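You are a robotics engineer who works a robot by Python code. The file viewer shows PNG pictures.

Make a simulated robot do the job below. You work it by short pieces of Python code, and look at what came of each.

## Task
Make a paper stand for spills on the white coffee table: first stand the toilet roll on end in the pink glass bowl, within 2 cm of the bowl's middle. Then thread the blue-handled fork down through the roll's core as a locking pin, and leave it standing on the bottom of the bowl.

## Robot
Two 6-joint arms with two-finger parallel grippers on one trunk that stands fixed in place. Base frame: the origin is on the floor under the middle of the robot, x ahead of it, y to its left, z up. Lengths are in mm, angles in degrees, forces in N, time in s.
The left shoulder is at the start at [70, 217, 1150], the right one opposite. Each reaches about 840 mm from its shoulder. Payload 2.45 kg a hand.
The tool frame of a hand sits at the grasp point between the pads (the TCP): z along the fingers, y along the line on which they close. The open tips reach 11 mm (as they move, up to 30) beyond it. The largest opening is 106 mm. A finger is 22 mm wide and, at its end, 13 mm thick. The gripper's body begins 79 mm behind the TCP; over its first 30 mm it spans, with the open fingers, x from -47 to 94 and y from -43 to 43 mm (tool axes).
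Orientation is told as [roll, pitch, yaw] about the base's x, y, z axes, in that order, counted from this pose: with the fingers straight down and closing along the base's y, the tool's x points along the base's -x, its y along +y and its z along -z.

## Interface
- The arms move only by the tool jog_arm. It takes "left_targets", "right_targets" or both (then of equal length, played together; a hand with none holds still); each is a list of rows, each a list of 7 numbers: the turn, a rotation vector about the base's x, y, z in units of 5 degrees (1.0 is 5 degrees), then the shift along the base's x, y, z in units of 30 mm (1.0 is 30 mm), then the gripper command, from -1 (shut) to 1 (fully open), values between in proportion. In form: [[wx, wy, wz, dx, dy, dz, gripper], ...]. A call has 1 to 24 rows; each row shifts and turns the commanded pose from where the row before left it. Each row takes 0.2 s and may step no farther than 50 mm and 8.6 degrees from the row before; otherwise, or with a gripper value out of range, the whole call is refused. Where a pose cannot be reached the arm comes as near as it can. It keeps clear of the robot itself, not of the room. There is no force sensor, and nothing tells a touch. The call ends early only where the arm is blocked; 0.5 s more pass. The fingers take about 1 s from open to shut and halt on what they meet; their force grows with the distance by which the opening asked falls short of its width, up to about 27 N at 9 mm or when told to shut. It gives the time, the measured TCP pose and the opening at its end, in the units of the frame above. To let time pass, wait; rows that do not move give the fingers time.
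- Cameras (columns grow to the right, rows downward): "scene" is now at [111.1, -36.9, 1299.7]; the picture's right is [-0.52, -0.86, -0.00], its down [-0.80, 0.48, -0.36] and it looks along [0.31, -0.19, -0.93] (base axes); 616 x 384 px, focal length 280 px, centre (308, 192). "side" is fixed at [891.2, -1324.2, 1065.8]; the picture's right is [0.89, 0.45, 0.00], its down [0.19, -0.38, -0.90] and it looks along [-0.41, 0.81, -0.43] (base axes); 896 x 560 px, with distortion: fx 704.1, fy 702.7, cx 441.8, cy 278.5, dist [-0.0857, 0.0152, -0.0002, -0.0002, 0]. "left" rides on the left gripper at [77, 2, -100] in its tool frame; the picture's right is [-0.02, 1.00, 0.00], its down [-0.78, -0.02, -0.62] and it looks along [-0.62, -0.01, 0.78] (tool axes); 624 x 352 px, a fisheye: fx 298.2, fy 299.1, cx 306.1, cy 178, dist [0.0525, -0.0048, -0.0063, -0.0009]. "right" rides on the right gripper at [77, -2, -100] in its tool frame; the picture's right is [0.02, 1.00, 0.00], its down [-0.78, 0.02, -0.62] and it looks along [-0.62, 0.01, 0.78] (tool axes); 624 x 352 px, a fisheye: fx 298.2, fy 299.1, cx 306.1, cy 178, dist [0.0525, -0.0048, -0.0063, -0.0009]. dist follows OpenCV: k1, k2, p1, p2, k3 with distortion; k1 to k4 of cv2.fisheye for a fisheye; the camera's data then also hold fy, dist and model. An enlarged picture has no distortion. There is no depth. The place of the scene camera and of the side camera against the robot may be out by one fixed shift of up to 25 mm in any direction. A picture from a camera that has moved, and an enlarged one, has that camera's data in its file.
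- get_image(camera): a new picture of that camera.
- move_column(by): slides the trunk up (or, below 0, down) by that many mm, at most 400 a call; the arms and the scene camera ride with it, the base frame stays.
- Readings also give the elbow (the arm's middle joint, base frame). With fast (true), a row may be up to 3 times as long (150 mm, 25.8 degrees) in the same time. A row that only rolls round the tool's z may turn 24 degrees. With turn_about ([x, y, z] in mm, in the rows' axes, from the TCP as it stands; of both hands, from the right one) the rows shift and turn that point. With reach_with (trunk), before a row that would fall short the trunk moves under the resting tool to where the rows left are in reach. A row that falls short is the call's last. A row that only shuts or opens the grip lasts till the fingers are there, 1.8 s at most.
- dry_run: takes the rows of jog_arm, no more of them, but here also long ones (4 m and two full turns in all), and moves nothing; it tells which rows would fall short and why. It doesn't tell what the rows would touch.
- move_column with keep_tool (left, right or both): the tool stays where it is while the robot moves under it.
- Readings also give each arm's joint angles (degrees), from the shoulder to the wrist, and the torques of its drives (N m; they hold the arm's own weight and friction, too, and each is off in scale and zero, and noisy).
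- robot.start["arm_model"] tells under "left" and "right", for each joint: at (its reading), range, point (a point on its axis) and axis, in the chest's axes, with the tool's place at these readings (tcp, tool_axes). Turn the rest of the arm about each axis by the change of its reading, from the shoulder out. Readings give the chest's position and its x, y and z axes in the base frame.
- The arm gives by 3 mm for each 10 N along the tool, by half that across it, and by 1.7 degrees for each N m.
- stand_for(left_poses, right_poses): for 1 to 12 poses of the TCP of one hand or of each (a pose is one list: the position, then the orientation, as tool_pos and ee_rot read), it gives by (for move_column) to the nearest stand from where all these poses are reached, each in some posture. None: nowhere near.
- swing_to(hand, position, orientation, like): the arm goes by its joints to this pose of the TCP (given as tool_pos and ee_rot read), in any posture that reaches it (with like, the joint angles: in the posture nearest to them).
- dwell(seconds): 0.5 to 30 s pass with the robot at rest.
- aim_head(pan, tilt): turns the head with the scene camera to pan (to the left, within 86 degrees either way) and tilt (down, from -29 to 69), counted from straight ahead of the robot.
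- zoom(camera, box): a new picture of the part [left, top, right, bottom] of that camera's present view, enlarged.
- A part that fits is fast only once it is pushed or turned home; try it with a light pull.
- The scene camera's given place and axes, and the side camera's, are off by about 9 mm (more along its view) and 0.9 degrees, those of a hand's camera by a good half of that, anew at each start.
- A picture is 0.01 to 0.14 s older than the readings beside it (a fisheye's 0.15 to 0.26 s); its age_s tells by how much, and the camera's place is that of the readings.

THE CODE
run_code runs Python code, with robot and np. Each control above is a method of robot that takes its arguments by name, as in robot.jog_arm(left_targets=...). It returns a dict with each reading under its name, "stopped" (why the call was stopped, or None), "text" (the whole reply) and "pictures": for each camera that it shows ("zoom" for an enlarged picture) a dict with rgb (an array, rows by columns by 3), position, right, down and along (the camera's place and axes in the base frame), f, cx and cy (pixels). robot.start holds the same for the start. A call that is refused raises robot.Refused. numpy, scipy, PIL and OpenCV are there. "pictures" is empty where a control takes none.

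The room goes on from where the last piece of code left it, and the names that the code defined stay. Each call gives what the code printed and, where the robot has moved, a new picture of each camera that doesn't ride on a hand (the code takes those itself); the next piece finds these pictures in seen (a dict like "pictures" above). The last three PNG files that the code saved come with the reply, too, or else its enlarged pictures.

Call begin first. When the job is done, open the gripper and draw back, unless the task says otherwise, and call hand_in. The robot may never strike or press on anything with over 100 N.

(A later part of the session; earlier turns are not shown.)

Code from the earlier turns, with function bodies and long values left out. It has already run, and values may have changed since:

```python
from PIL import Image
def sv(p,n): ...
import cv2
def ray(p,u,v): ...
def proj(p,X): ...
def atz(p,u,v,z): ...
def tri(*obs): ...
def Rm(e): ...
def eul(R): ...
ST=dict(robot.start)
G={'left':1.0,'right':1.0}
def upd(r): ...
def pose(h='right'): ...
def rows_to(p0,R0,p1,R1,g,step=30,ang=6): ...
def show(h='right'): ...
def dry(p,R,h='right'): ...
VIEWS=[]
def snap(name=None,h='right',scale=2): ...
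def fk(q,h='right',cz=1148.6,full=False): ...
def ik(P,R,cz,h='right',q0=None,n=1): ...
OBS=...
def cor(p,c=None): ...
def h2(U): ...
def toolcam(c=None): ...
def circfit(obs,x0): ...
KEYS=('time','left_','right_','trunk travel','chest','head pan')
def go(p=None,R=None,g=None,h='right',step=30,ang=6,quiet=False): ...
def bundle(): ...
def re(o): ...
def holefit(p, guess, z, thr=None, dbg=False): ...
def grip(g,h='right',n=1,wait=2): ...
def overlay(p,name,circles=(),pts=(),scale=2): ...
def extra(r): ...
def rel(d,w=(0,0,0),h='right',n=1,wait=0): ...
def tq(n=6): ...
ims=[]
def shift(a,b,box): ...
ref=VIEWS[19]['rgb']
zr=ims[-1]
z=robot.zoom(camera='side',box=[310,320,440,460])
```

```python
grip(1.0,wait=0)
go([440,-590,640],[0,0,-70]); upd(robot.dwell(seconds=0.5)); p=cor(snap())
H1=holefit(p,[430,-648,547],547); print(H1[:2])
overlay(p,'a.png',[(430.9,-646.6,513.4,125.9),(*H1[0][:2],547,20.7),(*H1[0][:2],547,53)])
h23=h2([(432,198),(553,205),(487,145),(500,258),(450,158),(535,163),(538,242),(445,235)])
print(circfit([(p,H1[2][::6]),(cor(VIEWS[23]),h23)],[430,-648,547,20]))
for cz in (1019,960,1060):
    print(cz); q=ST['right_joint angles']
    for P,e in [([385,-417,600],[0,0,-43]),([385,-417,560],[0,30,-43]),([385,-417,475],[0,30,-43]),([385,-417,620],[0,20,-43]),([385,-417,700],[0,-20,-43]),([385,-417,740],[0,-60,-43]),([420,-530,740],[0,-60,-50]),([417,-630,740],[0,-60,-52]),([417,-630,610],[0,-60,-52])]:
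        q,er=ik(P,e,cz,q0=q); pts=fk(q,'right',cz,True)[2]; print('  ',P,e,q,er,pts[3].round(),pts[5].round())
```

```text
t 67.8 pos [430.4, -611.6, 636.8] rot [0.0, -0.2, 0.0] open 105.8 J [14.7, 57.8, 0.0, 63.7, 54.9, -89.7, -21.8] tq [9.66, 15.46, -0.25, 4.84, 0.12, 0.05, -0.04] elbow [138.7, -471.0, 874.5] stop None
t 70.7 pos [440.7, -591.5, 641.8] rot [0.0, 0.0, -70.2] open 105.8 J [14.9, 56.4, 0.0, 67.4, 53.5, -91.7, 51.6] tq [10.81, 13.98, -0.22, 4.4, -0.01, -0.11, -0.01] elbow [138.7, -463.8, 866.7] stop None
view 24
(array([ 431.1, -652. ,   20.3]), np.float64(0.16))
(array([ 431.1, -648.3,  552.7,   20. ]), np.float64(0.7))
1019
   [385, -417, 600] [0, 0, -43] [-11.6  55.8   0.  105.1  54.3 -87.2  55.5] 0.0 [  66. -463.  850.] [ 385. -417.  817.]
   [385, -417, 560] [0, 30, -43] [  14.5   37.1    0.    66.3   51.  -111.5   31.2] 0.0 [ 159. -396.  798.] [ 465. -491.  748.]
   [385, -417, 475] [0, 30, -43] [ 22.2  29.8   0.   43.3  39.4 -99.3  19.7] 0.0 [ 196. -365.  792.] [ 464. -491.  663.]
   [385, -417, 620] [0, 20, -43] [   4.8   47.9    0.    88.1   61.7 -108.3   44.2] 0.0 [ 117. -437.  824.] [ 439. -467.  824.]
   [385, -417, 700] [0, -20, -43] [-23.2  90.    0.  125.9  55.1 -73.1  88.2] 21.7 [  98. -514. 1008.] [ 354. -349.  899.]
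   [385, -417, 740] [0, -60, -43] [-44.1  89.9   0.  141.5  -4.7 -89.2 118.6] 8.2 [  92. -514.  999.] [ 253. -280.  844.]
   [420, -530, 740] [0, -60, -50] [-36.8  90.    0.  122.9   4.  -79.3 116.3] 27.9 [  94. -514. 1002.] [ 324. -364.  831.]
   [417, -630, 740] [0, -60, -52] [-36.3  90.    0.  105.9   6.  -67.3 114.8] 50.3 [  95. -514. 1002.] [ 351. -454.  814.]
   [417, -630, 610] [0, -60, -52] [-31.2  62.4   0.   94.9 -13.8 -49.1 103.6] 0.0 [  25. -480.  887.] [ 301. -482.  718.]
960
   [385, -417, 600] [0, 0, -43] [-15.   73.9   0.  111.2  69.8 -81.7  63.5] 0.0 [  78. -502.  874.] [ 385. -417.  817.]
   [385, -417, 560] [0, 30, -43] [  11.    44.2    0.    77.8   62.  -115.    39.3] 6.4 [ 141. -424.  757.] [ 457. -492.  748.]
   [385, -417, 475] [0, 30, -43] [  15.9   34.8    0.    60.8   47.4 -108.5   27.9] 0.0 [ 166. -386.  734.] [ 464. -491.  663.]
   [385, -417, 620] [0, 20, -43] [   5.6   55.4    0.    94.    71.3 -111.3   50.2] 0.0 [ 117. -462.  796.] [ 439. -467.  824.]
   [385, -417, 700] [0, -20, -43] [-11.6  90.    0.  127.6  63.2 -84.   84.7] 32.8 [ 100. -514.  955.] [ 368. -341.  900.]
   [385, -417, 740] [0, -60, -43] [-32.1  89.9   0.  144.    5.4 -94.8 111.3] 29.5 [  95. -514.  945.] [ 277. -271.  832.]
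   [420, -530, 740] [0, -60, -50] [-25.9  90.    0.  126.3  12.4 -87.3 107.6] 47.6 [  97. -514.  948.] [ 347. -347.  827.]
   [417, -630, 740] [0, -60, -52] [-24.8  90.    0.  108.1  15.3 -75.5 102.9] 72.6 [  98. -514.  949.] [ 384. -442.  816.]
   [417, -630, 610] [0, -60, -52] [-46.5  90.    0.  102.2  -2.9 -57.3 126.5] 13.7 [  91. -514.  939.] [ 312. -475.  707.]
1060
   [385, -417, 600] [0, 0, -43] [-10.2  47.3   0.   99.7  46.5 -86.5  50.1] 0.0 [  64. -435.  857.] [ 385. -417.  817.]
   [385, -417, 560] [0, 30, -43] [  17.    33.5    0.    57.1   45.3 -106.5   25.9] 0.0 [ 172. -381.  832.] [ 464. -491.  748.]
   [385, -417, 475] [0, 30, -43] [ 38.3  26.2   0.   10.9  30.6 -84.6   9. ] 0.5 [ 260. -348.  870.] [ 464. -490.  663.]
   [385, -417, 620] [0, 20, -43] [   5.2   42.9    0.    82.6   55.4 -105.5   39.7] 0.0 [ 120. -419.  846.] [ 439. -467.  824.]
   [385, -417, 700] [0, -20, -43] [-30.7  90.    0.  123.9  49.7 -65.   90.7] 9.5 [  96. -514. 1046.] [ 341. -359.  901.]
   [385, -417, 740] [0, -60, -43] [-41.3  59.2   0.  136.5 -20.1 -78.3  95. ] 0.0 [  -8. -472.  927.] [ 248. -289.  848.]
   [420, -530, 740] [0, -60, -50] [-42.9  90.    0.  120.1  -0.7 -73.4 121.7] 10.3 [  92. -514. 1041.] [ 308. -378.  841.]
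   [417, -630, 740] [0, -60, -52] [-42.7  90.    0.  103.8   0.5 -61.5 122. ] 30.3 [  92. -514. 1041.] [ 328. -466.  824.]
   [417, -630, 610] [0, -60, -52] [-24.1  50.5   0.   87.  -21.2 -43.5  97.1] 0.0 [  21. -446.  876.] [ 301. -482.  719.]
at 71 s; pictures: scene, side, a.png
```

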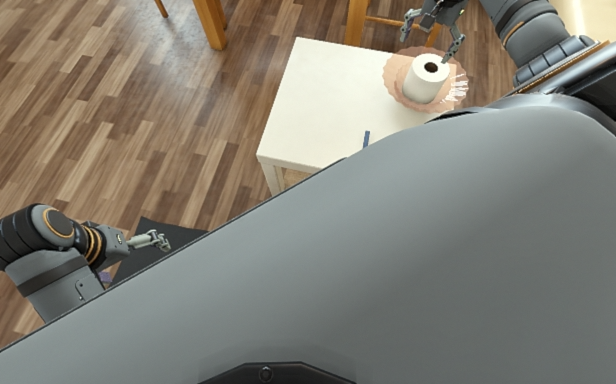

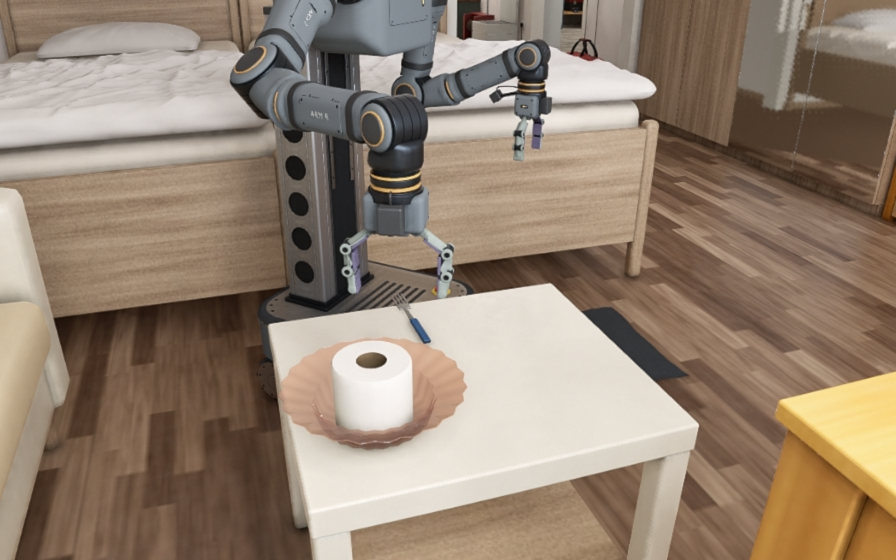

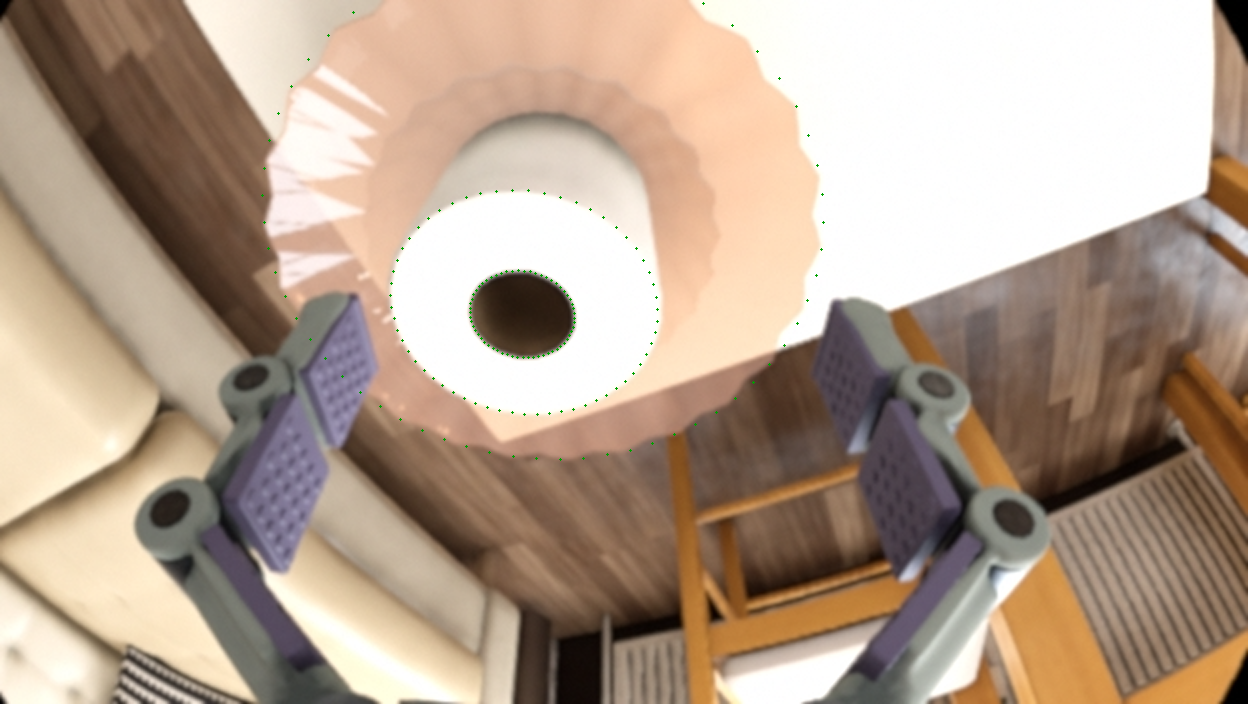

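```python
go([440,-470,630],[0,0,-43],quiet=True)
go([380,-410,560],[0,25,-43],step=20); upd(robot.dwell(seconds=0.5)); snap('a.png')
go([310,-345,545],[0,25,-43],step=20); upd(robot.dwell(seconds=0.5)); snap('b.png')
go([350,-340,530],[0,10,-43],step=20); upd(robot.dwell(seconds=0.5)); snap('c.png')
```

```text
t 74.5 pos [379.6, -408.9, 562.2] rot [0.2, 25.0, -42.9] open 105.8 J [7.8, 39.7, 0.0, 77.0, 54.1, -108.0, 36.8] tq [10.05, 9.71, -0.26, 5.68, 0.48, -0.58, -0.06] elbow [130.3, -408.2, 796.7] stop None
view 25
t 76.5 pos [309.3, -344.2, 544.3] rot [0.2, 24.9, -43.0] open 105.8 J [-11.3, 42.1, 0.0, 97.7, 60.1, -101.0, 49.1] tq [5.74, 9.21, -0.18, 5.89, 0.57, -0.34, 0.01] elbow [55.8, -413.8, 793.4] stop None
view 26
t 78.1 pos [351.2, -339.9, 530.3] rot [0.1, 9.9, -43.0] open 105.8 J [-10.5, 34.9, 0.0, 102.0, 41.8, -95.7, 50.1] tq [6.02, 7.88, -0.29, 6.62, 0.3, -0.11, 0.0] elbow [54.4, -388.6, 775.3] stop None
view 27
at 79 s; pictures: scene, side, a.png, b.png, c.png
```

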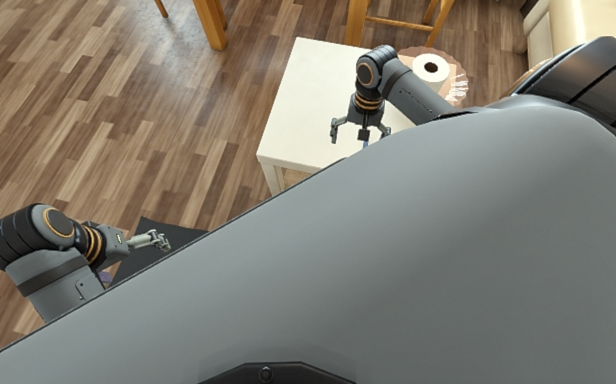

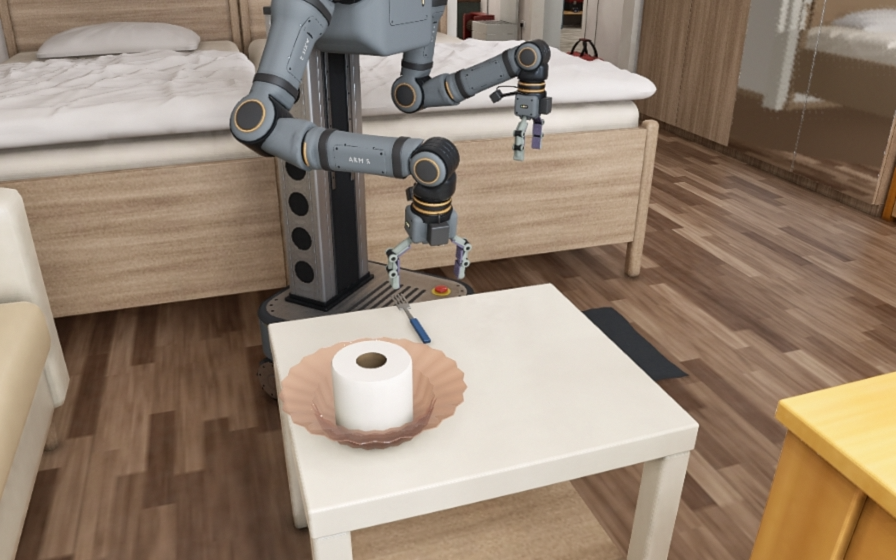

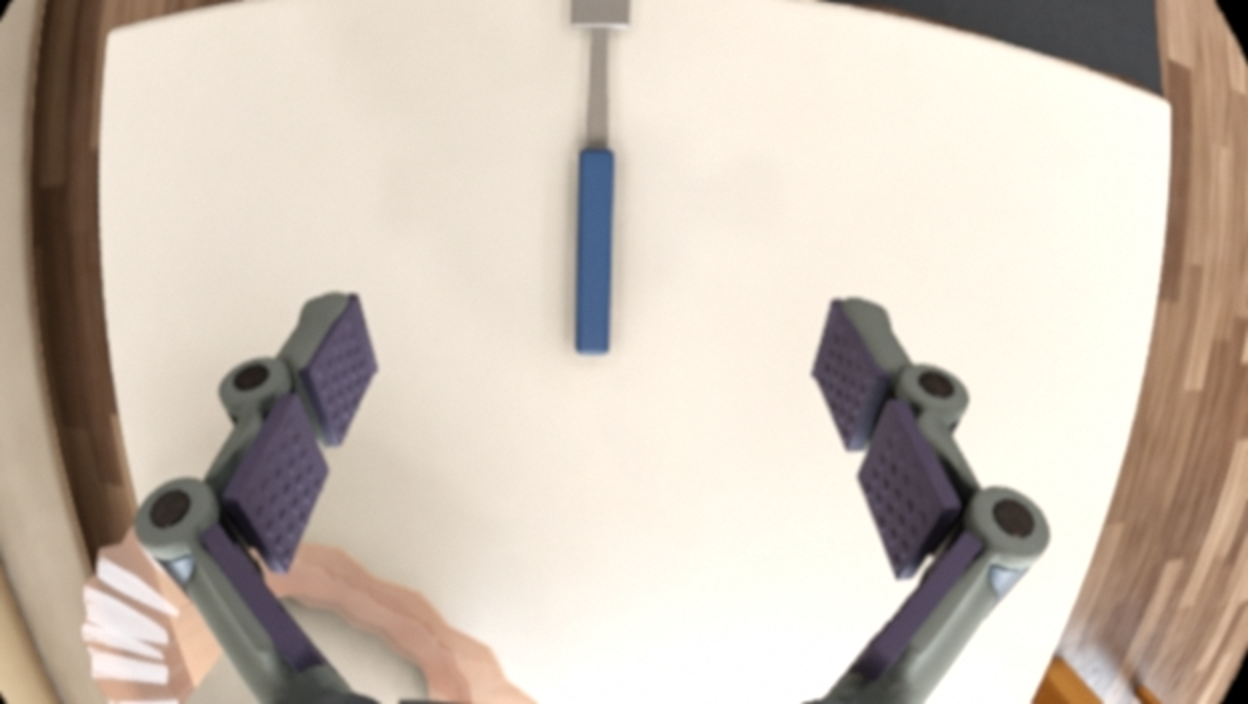

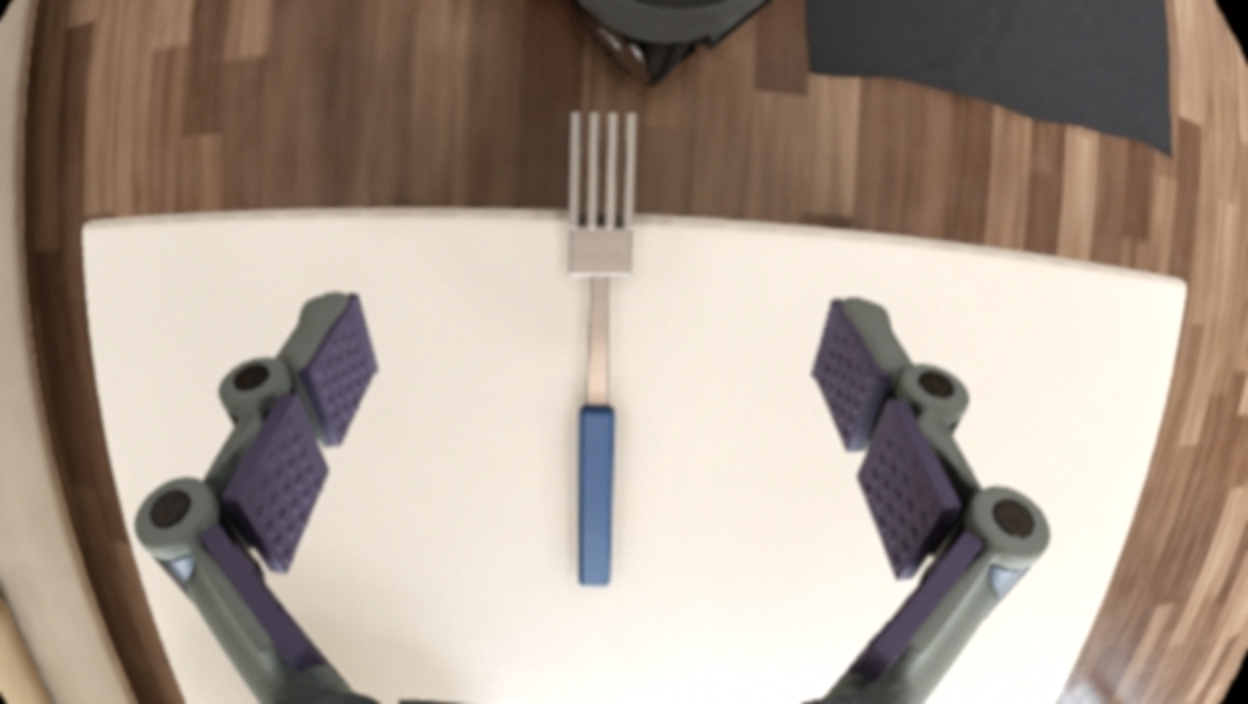

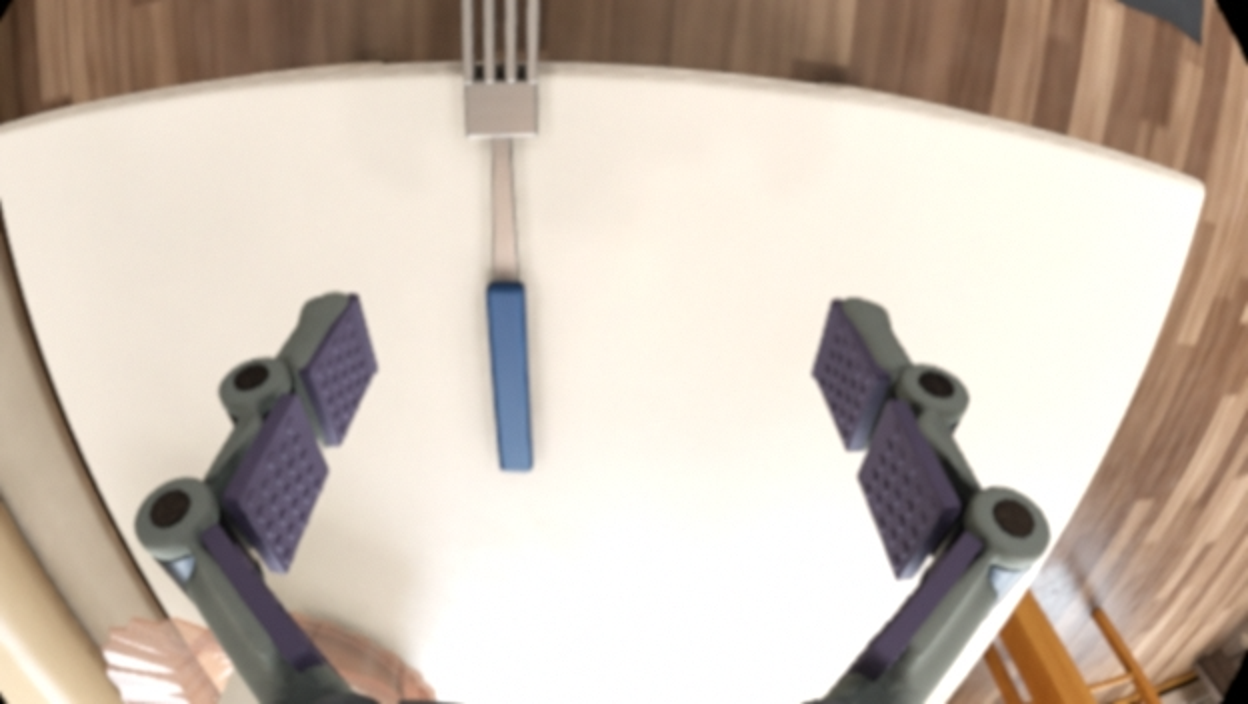

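```python
OBS[25]=dict(endT=(592,352),neckT=(597,151),head=(600,27),A=(1169,101),D=(108,35))
OBS[26]=dict(endT=(594.5,584),neckT=(597,407),head=(600.5,274),tip=(603.5,112),A=(1186,284),D=(83,227),root=(601,229))
OBS[27]=dict(endT=(516.5,470),neckT=(505.5,285),head=(501.5,136),A=(1204,186),root=(501,83))
OBS[4]['D']=(173,304); OBS[7]['D']=(190,427)
CAL,PT=bundle()
p=cor(VIEWS[26]); z=PT['endT'][2]
print('handle w',np.linalg.norm(atz(p,*h2((581,450)),z)-atz(p,*h2((613.5,450)),z)))
print('head w',np.linalg.norm(atz(p,*h2((569,250)),z)-atz(p,*h2((633,250)),z)),np.linalg.norm(atz(p,*h2((570,114)),z)-atz(p,*h2((637,114)),z)))
d=PT['tip']-PT['endT']; print('len',np.linalg.norm(d),np.degrees(np.arctan2(d[1],d[0])))
z=robot.zoom(camera='side',box=[370,270,460,360]); sv(z['pictures']['zoom'],'b.png')
```

```text
cal [ 2.28  3.69  5.04 -0.29 -0.06  0.06] [0.89 0.34 1.64 0.08 0.14 0.12] rms 1.2970250347900096
A [ 501.7 -109.3  443.3] [2.  2.3 3. ]
B [ 843.7 -446.9  443.2] [9.6 1.9 7.1]
C [ 449.2 -818.5  455.7] [1.5 4.7 4.1]
D [ 118.4 -495.4  446.3] [1.9 1.3 2.8]
end [ 396.7 -427.7  449.8] [0.6 0.6 2. ]
endT [ 394.7 -426.   452.2] [1.1 1.2 2.4]
head [ 302.6 -338.   446.9] [0.7 0.7 2.2]
hole [ 577.3 -401.4  544.5] [1.2 0.7 2. ]
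mat [754.1 411.6  -6.9] [ 6.8 11.8 12.1]
neck [ 340.  -372.9  451.7] [0.7 0.7 2.3]
neckT [ 338.5 -372.4  449.6] [0.8 0.8 2.2]
root [ 290.6 -326.8  442.9] [0.7 0.9 5.5]
tip [ 260.4 -298.5  450.9] [0.8 0.8 3.3]
handle w 12.47262037564795
head w 22.729953030731767 23.424024889772735
len 185.17858733476558 136.5033573311926
at 79 s; pictures: b.png
```

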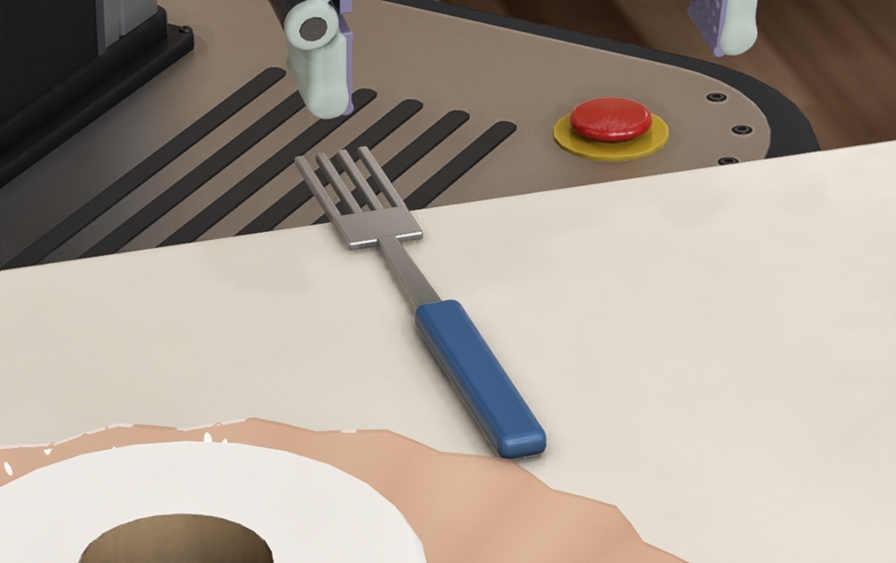

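```python
go([373.5,-405.9,520],[0,25,-43.6],g=-0.5,step=20)
go([373.5,-405.9,490],[0,25,-43.6],step=8); upd(robot.dwell(seconds=0.6)); show()
p=cor(snap()); overlay(p,'a.png',pts=[PT['endT'],PT['neckT']])
z=robot.zoom(camera='side',box=[375,285,465,355]); sv(z['pictures']['zoom'],'b.png')
```

```text
t 80.0 pos [373.3, -405.4, 519.7] rot [-0.1, 25.2, -43.6] open 25.9 J [7.7, 36.0, 0.0, 71.4, 49.5, -103.8, 33.4] tq [9.11, 9.37, -0.28, 5.85, 0.32, -0.48, 0.0] elbow [129.0, -392.5, 785.9] stop None
t 81.3 pos [372.9, -405.9, 490.7] rot [-0.2, 25.1, -43.6] open 25.9 J [9.5, 33.0, 0.0, 64.9, 45.4, -100.2, 29.8] tq [9.5, 9.93, -0.28, 6.15, 0.37, -0.5, 0.01] elbow [140.5, -380.4, 776.7] stop None
t 81.9 pos [372.8, -406.0, 490.9] rot [-0.3, 24.9, -43.6] open 25.9 J [9.4, 33.1, 0.0, 65.1, 45.4, -100.2, 29.9] tq [9.37, 9.84, -0.29, 5.91, 0.34, -0.6, -0.03] elbow [138.2, -376.5, 778.8] stop None
view 28
at 82 s; pictures: scene, side, a.png, b.png
```

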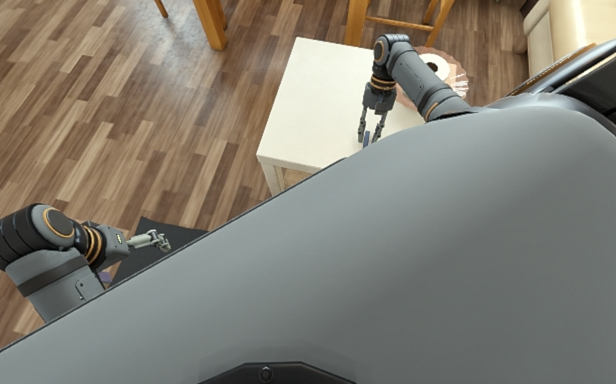

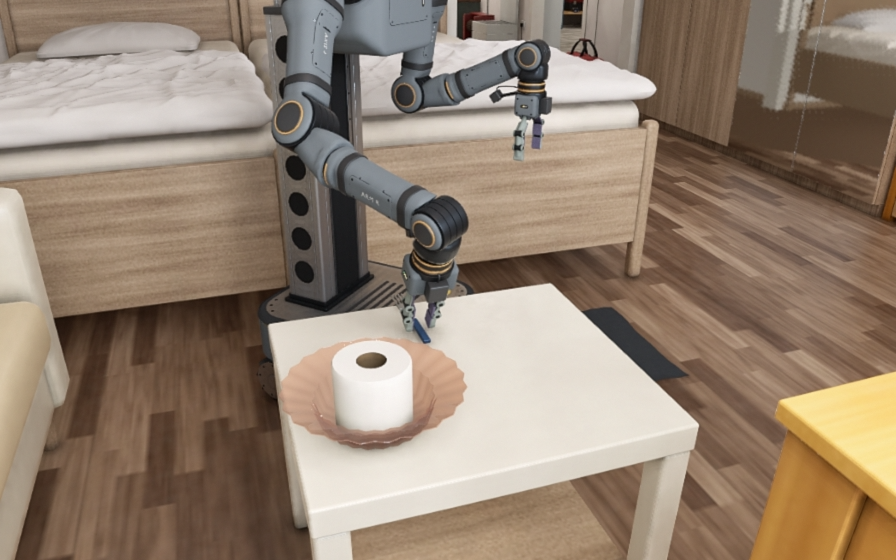

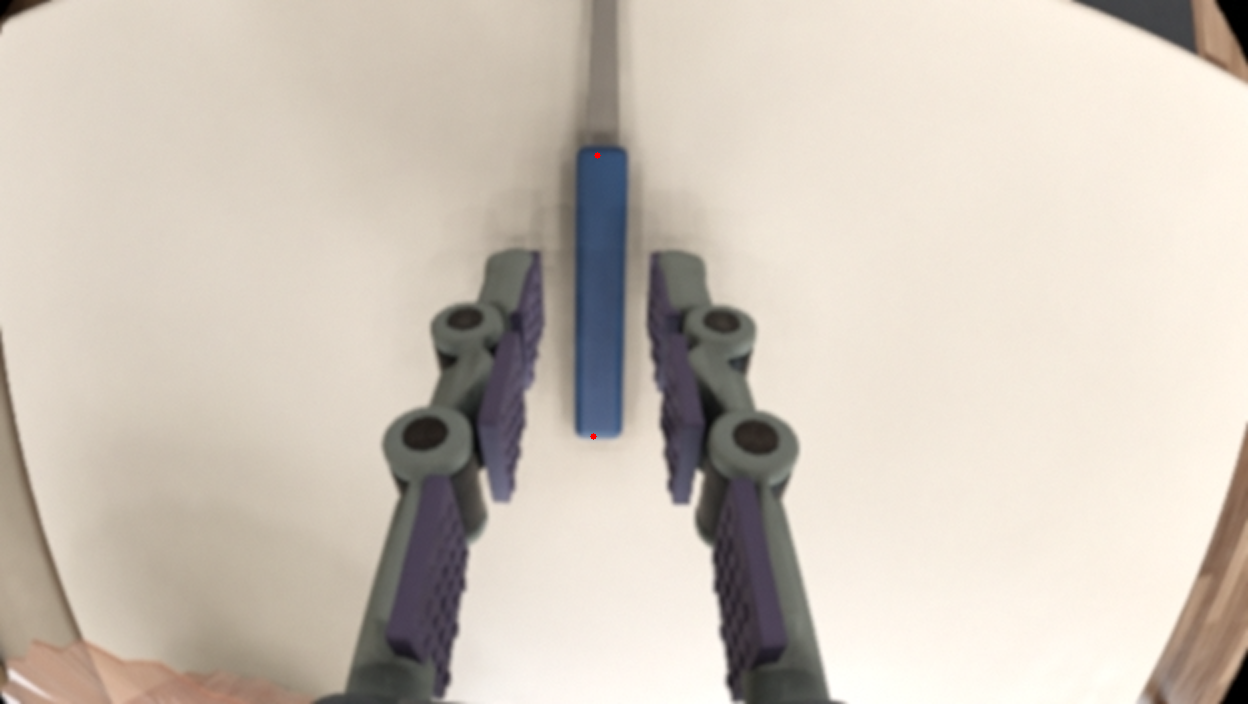

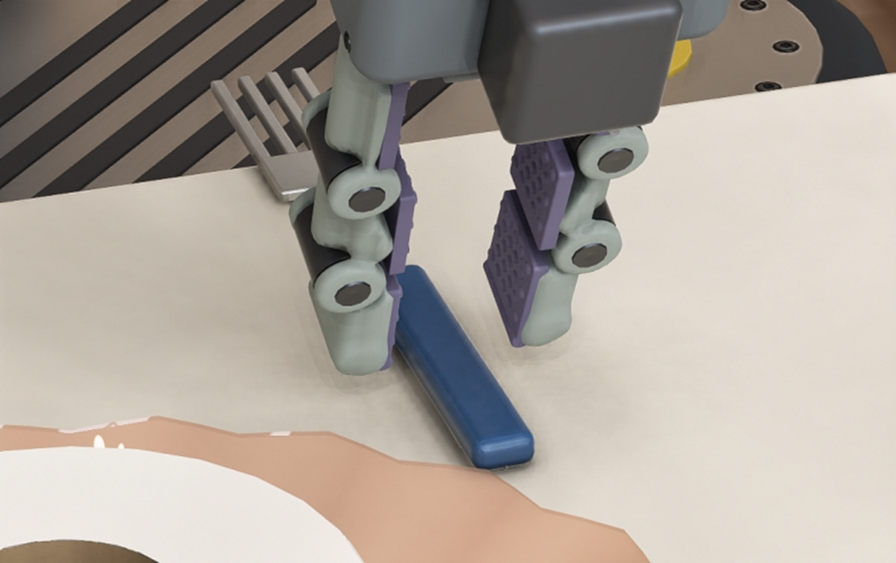

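```python
rel([0.8,0.9,-9],n=2,wait=2); show()
def zs(): return robot.zoom(camera='side',box=[375,285,465,355])['pictures']['zoom']['rgb']
zr=zs()
for k in range(4):
    rel([0,0,-1.5],wait=2); z=zs(); s=shift(zr,z,(510,230,640,380)); show(); print('finger shift',s); zr=z
    if s is None or s[1]<3.0: break
Image.fromarray(z).save('b.png'); snap('a.png')
```

```text
t 82.7 pos [373.9, -403.5, 482.2] rot [-0.3, 24.9, -43.6] open 25.9 J [10.3, 32.1, 0.0, 62.8, 44.2, -99.2, 28.8] tq [9.39, 9.02, -0.23, 6.02, 0.31, -0.51, 0.02] elbow [143.4, -374.5, 776.0] stop None
t 83.4 pos [374.1, -403.5, 482.0] rot [-0.2, 25.1, -43.5] open 25.9 J [10.7, 31.9, 0.0, 62.2, 44.0, -99.2, 28.4] tq [10.15, 8.59, -0.23, 5.04, -0.02, 0.42, -0.02] elbow [147.8, -371.3, 778.1] stop None
finger shift [0.35 0.83]
view 29
at 83 s; pictures: scene, side, b.png, a.png
```

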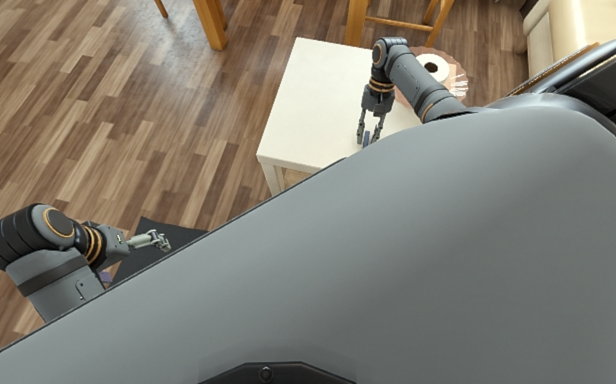

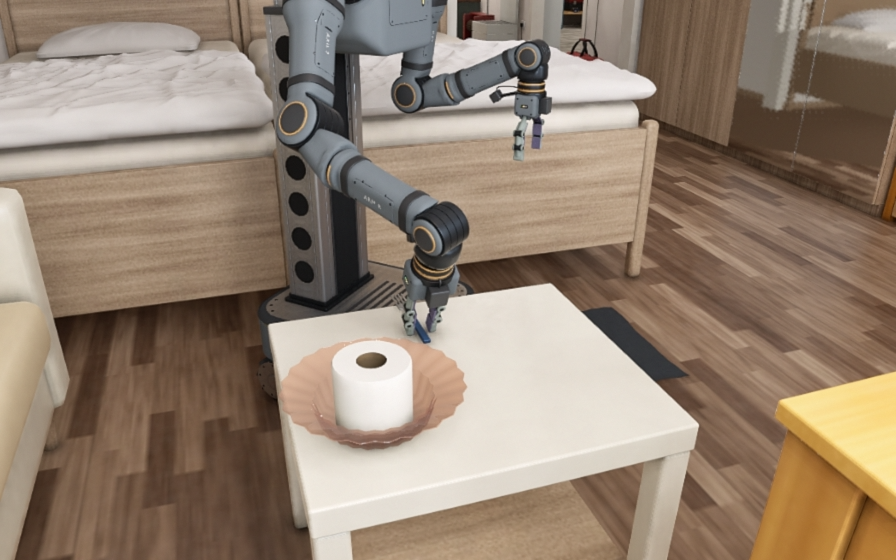

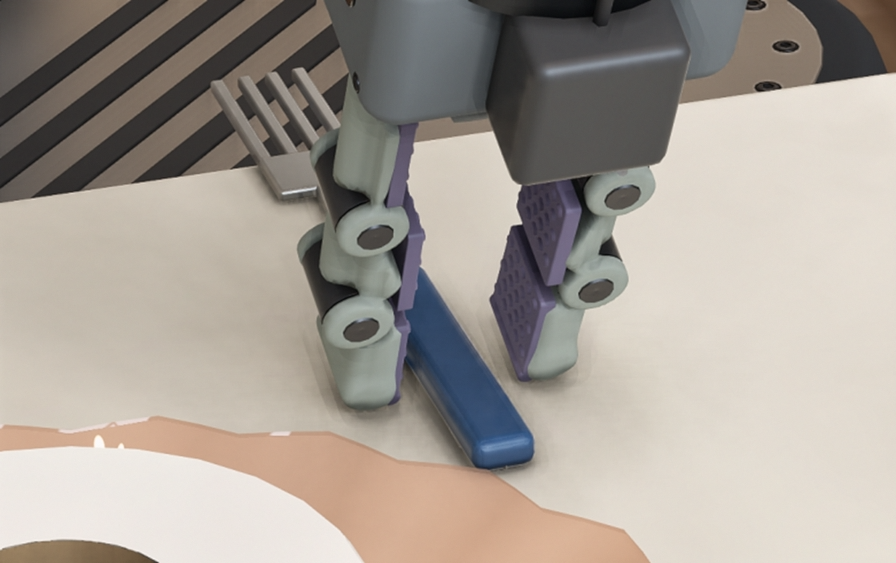

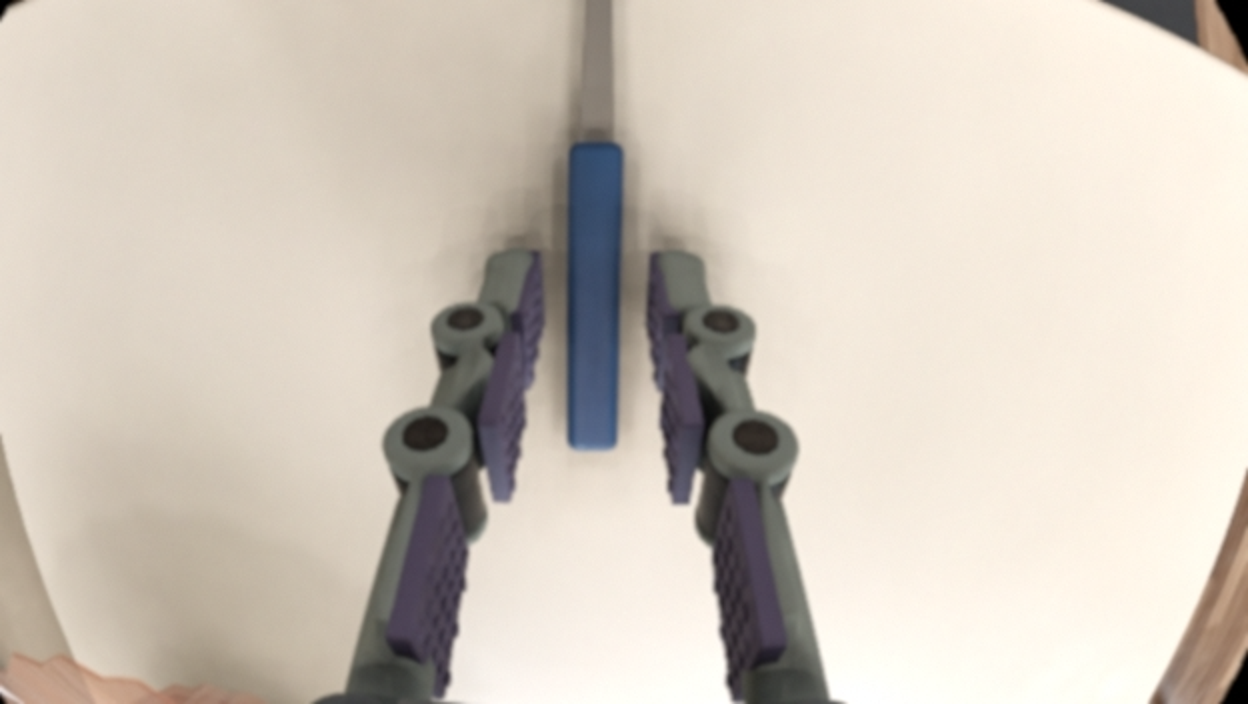

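```python
rel([0,0,2.3],wait=2); show(); z=zs(); print(shift(zr,z,(510,230,640,380)))
grip(-0.72,n=3,wait=0); grip(-1,n=3,wait=1)
Image.fromarray(zs()).save('b.png'); snap('a.png')
```

```text
t 84.1 pos [373.9, -403.4, 482.2] rot [-0.3, 25.0, -43.7] open 25.9 J [10.3, 32.1, 0.0, 62.8, 44.2, -99.2, 28.8] tq [8.99, 9.27, -0.18, 5.86, 0.34, -0.47, 0.01] elbow [141.3, -374.7, 776.8] stop None
[-0.27 -0.7 ]
t 85.1 pos [374.5, -405.8, 481.8] rot [-0.2, 25.0, -43.7] open 14.7 J [10.4, 32.1, 0.0, 62.8, 44.3, -99.2, 28.7] tq [9.17, 9.29, -0.24, 5.88, 0.4, -0.51, -0.04] elbow [145.1, -376.0, 773.8] stop None
t 86.8 pos [373.7, -406.2, 483.1] rot [-0.1, 24.8, -43.6] open 13.9 J [10.1, 32.2, 0.0, 63.1, 44.4, -99.0, 28.8] tq [9.4, 9.55, -0.23, 5.54, 0.28, -0.66, -0.03] elbow [144.0, -376.2, 775.6] stop None
view 30
at 87 s; pictures: scene, side, b.png, a.png
```

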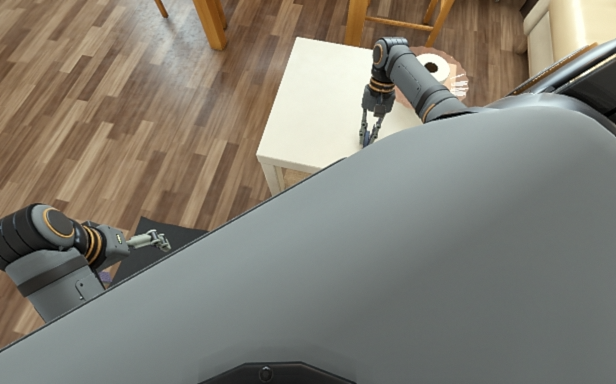

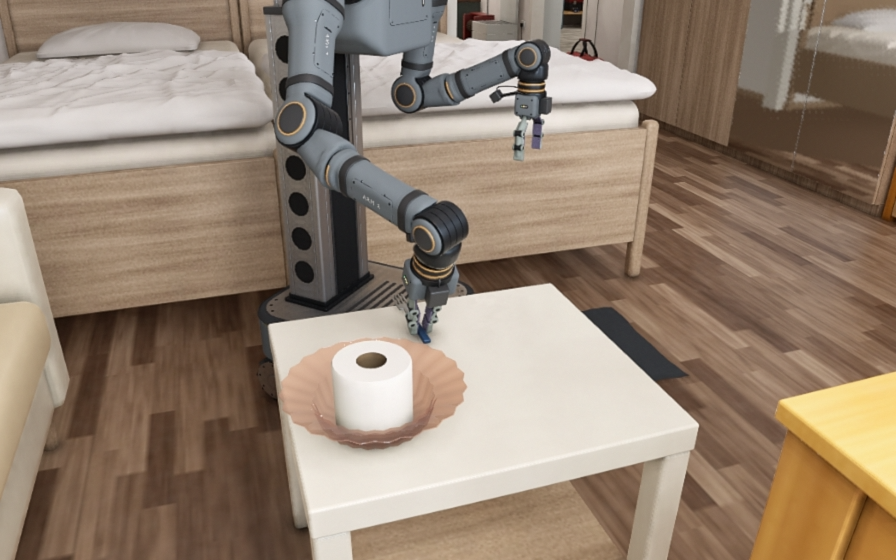

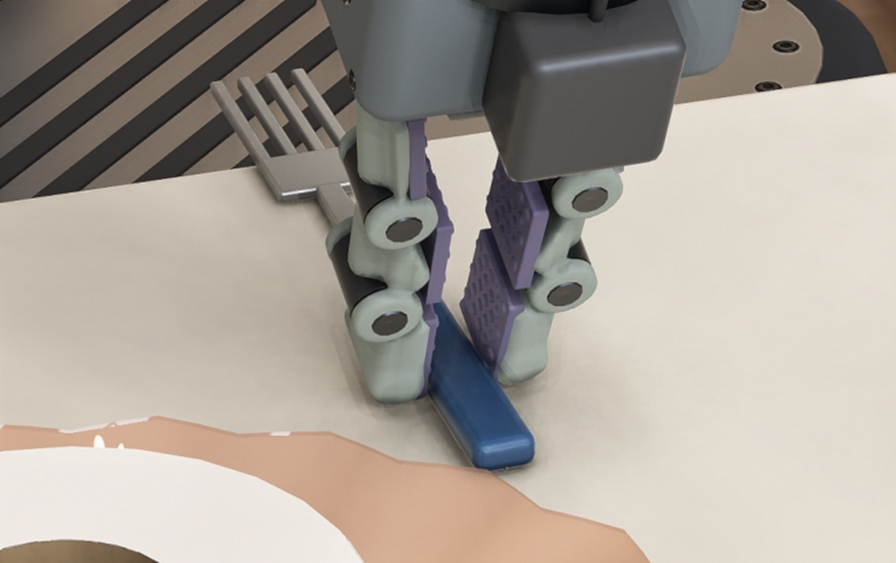

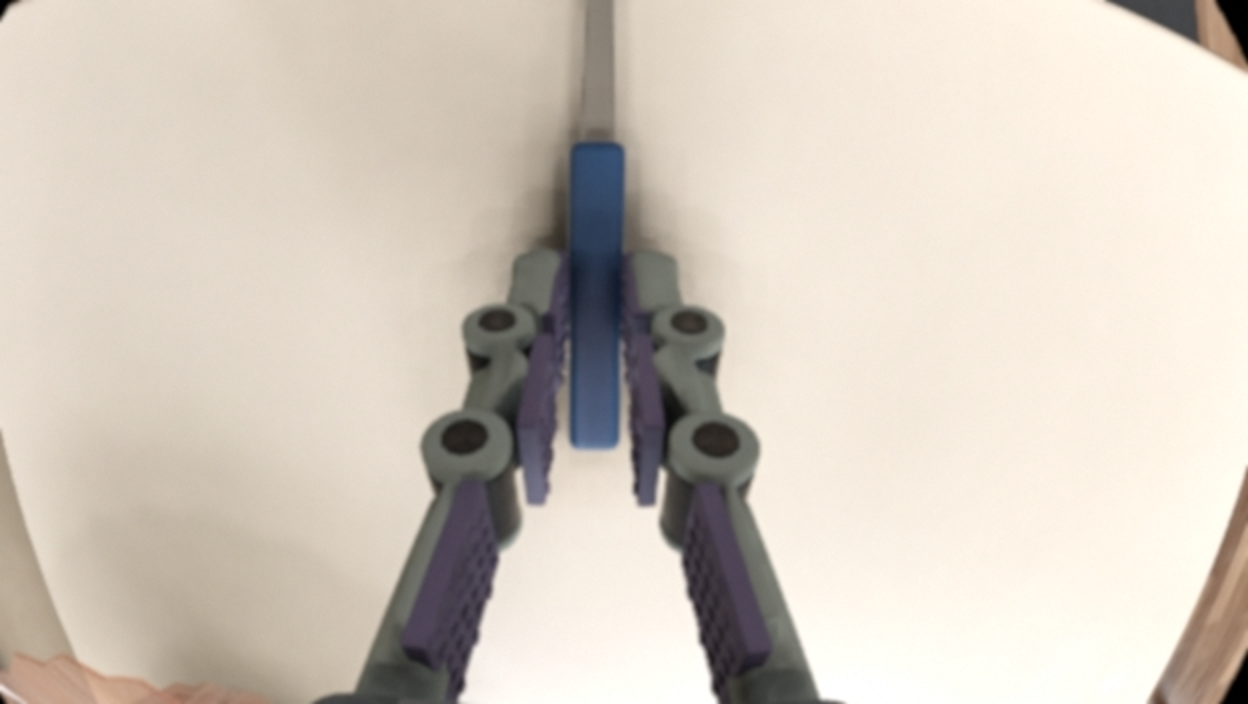

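```python
GP,GR=pose()
rel([0,0,20],n=5,wait=2); show()
p=snap('a.png'); print(shift(VIEWS[30]['rgb'],p['rgb'],(275,50,325,100)))
sv(robot.zoom(camera='side',box=[370,265,470,355])['pictures']['zoom'],'b.png')
```

```text
t 88.3 pos [373.6, -404.0, 502.4] rot [-0.2, 24.8, -43.6] open 13.9 J [8.6, 34.0, 0.0, 67.9, 46.8, -101.5, 31.4] tq [10.32, 9.02, -0.25, 5.7, 0.4, -0.66, -0.06] elbow [136.3, -385.8, 778.3] stop None
view 31
[0.92 0.27]
at 88 s; pictures: scene, side, a.png, b.png
```

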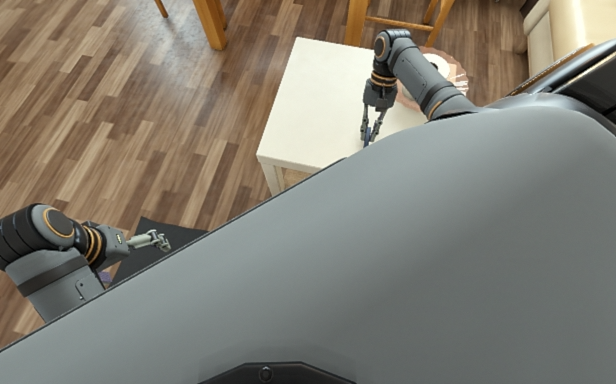

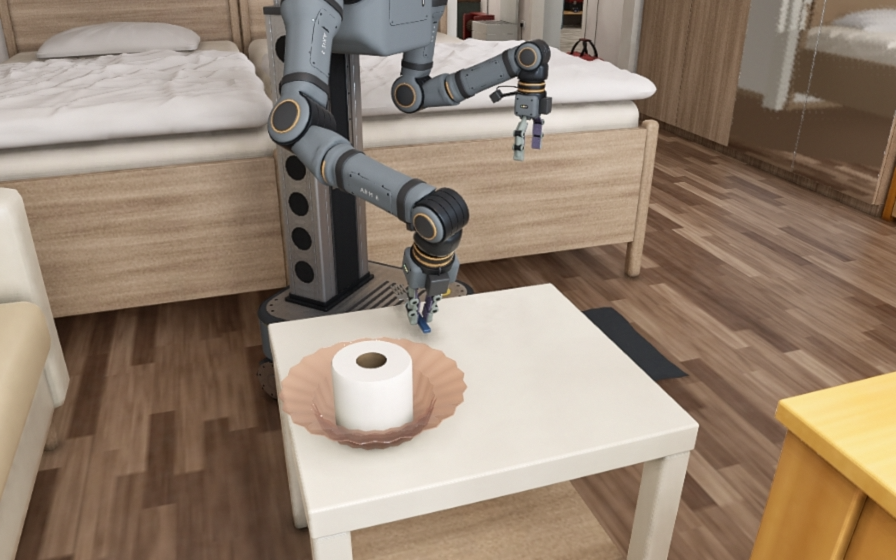

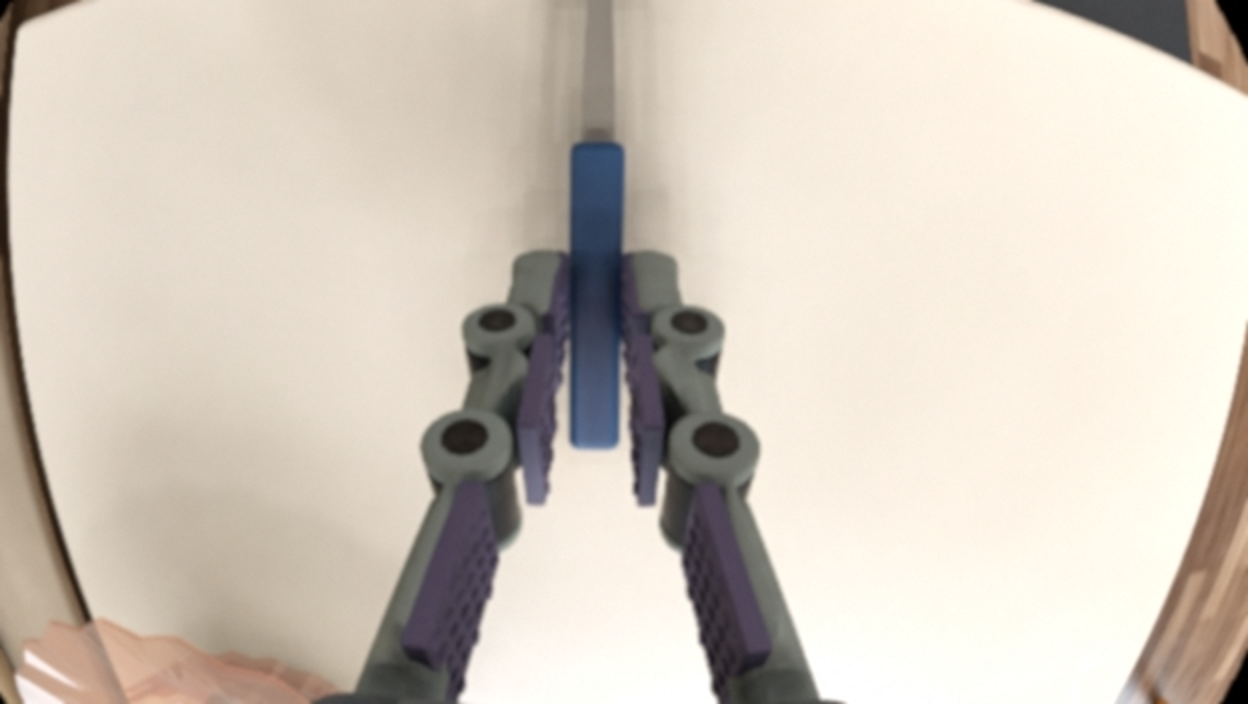

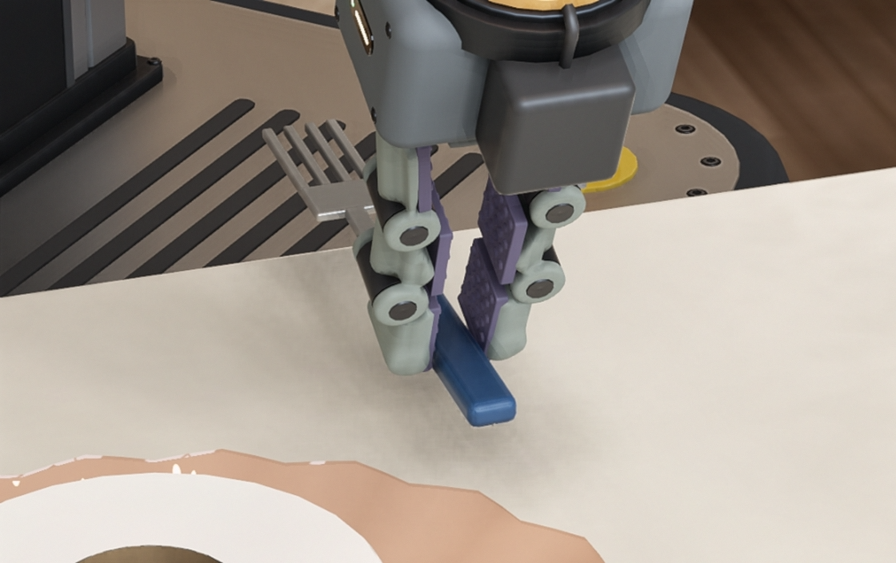

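```python
GP=np.array([373.9,-405,482.5]); GR=Rm([-0.2,24.9,-43.6])
TIP=GR.T@(np.array([260.4,-298.5,456])-GP); END=GR.T@(np.array([394.7,-426,455])-GP); print(TIP,END)
go([400,-425,570],[0,20,-43.6],step=12)
r=upd(robot.move_column(by=130)); extra(r); show(); print(ST['chest position'])
q=ST['right_joint angles']; cz=ST['chest position'][2]
for P,e in [([420,-450,720],[0,0,-45]),([430,-480,735],[0,-20,-47]),([430,-500,735],[0,-40,-50]),([430,-520,735],[0,-65,-55]),([415,-627,735],[0,-65,-55]),([415,-627,670],[0,-65,-55]),([415,-627,610],[0,-65,-55])]:
    q,er=ik(P,e,cz,q0=q); pts=fk(q,'right',cz,True)[2]; print('  ',P,e,q,er,pts[3].round(),pts[5].round(),'tip',(P+Rm(e)@TIP).round())
```

```text
[130.01305607  -0.83486488  89.56929302] [-38.37690538  -0.81986917  12.50723583]
t 90.2 pos [399.8, -425.0, 570.1] rot [0.0, 20.2, -43.4] open 13.9 J [9.8, 40.5, 0.0, 76.6, 51.7, -105.9, 36.5] tq [10.75, 10.9, -0.28, 5.55, 0.44, -0.55, -0.07] elbow [136.2, -407.4, 803.3] stop None
t 92.4 pos [400.4, -426.9, 699.0] rot [0.0, 20.2, -43.4] open 13.9 J [9.7, 40.7, 0.0, 77.0, 52.0, -106.2, 36.7] tq [10.58, 10.59, -0.25, 5.46, 0.36, -0.55, -0.04] elbow [138.1, -410.4, 927.6] stop None
[2.1, -2.1, 1145.1]
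   [420, -450, 720] [0, 0, -45] [ -1.1  49.    0.   93.2  49.1 -91.1  47.4] 0.0 [  97. -441.  950.] [ 420. -450.  937.] tip [ 327. -359.  630.]
   [430, -480, 735] [0, -20, -47] [-13.8  58.5   0.  104.6  38.6 -74.4  62.8] 0.0 [  62. -470.  988.] [ 379. -425.  939.] tip [ 367. -414.  606.]
   [430, -500, 735] [0, -40, -50] [-22.5  55.1   0.  110.   10.6 -67.1  78.4] 0.0 [  33. -461.  977.] [ 340. -393.  901.] tip [ 402. -468.  583.]
   [430, -520, 735] [0, -65, -55] [-22.4  35.2   0.  104.3 -34.2 -61.5  88.6] 0.0 [   6. -388.  910.] [ 317. -359.  827.] tip [ 444. -542.  579.]
   [415, -627, 735] [0, -65, -55] [-27.7  54.9   0.   94.  -23.6 -52.6 103.7] 0.0 [  17. -460.  981.] [ 302. -466.  827.] tip [ 429. -649.  579.]
   [415, -627, 670] [0, -65, -55] [-18.6  40.6   0.   80.  -37.1 -42.9 102.1] 0.0 [  27. -410.  922.] [ 302. -466.  762.] tip [ 429. -649.  514.]
   [415, -627, 610] [0, -65, -55] [ -9.8  32.    0.   63.1 -53.7 -34.4 110.7] 0.0 [  57. -374.  892.] [ 303. -466.  702.] tip [ 429. -649.  454.]
at 92 s; pictures: scene, side
```

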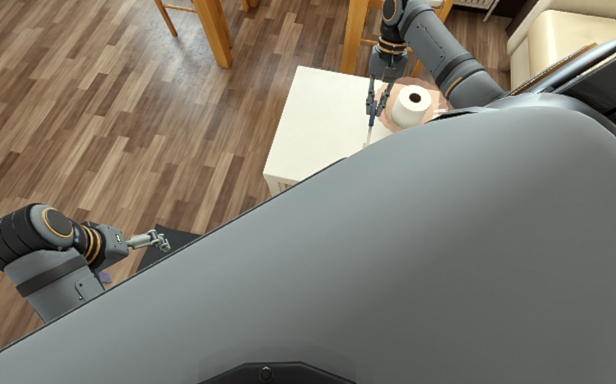

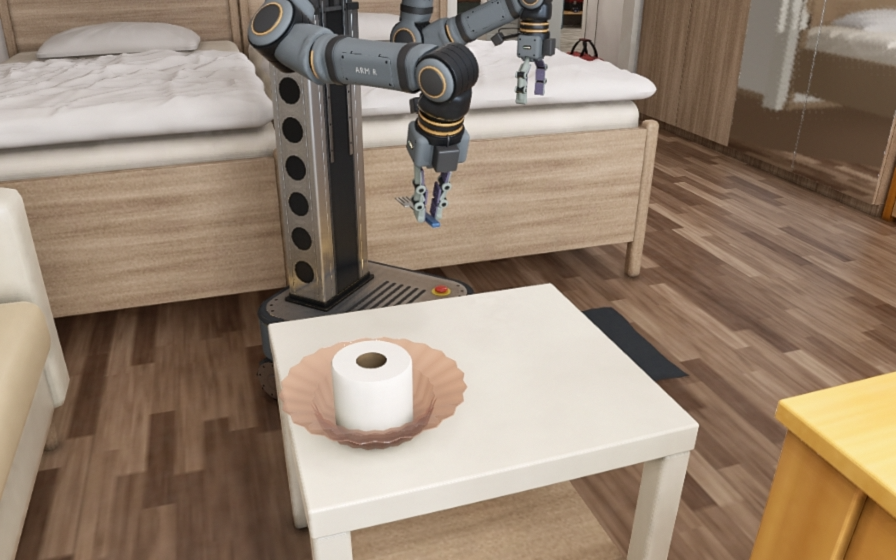

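```python
for P,e in [([420,-450,720],[0,0,-45]),([430,-480,735],[0,-20,-47]),([430,-500,740],[0,-40,-50]),([430,-520,742],[0,-65,-55])]:
    go(P,e,step=15,ang=4,quiet=True)
upd(robot.dwell(seconds=0.5)); show()
p=snap('a.png'); print(shift(VIEWS[31]['rgb'],p['rgb'],(285,65,312,100)))
sv(robot.zoom(camera='side',box=[300,180,500,400])['pictures']['zoom'],'b.png')
```

```text
t 99.8 pos [431.4, -520.3, 741.2] rot [-0.5, -65.3, -54.5] open 13.9 J [-22.7, 36.0, 0.0, 105.6, -33.9, -62.7, 88.3] tq [4.36, 8.47, -0.25, 7.02, -1.14, -0.06, -0.04] elbow [4.2, -392.9, 913.1] stop None
view 32
[0.02 0.97]
at 100 s; pictures: scene, side, a.png, b.png
```

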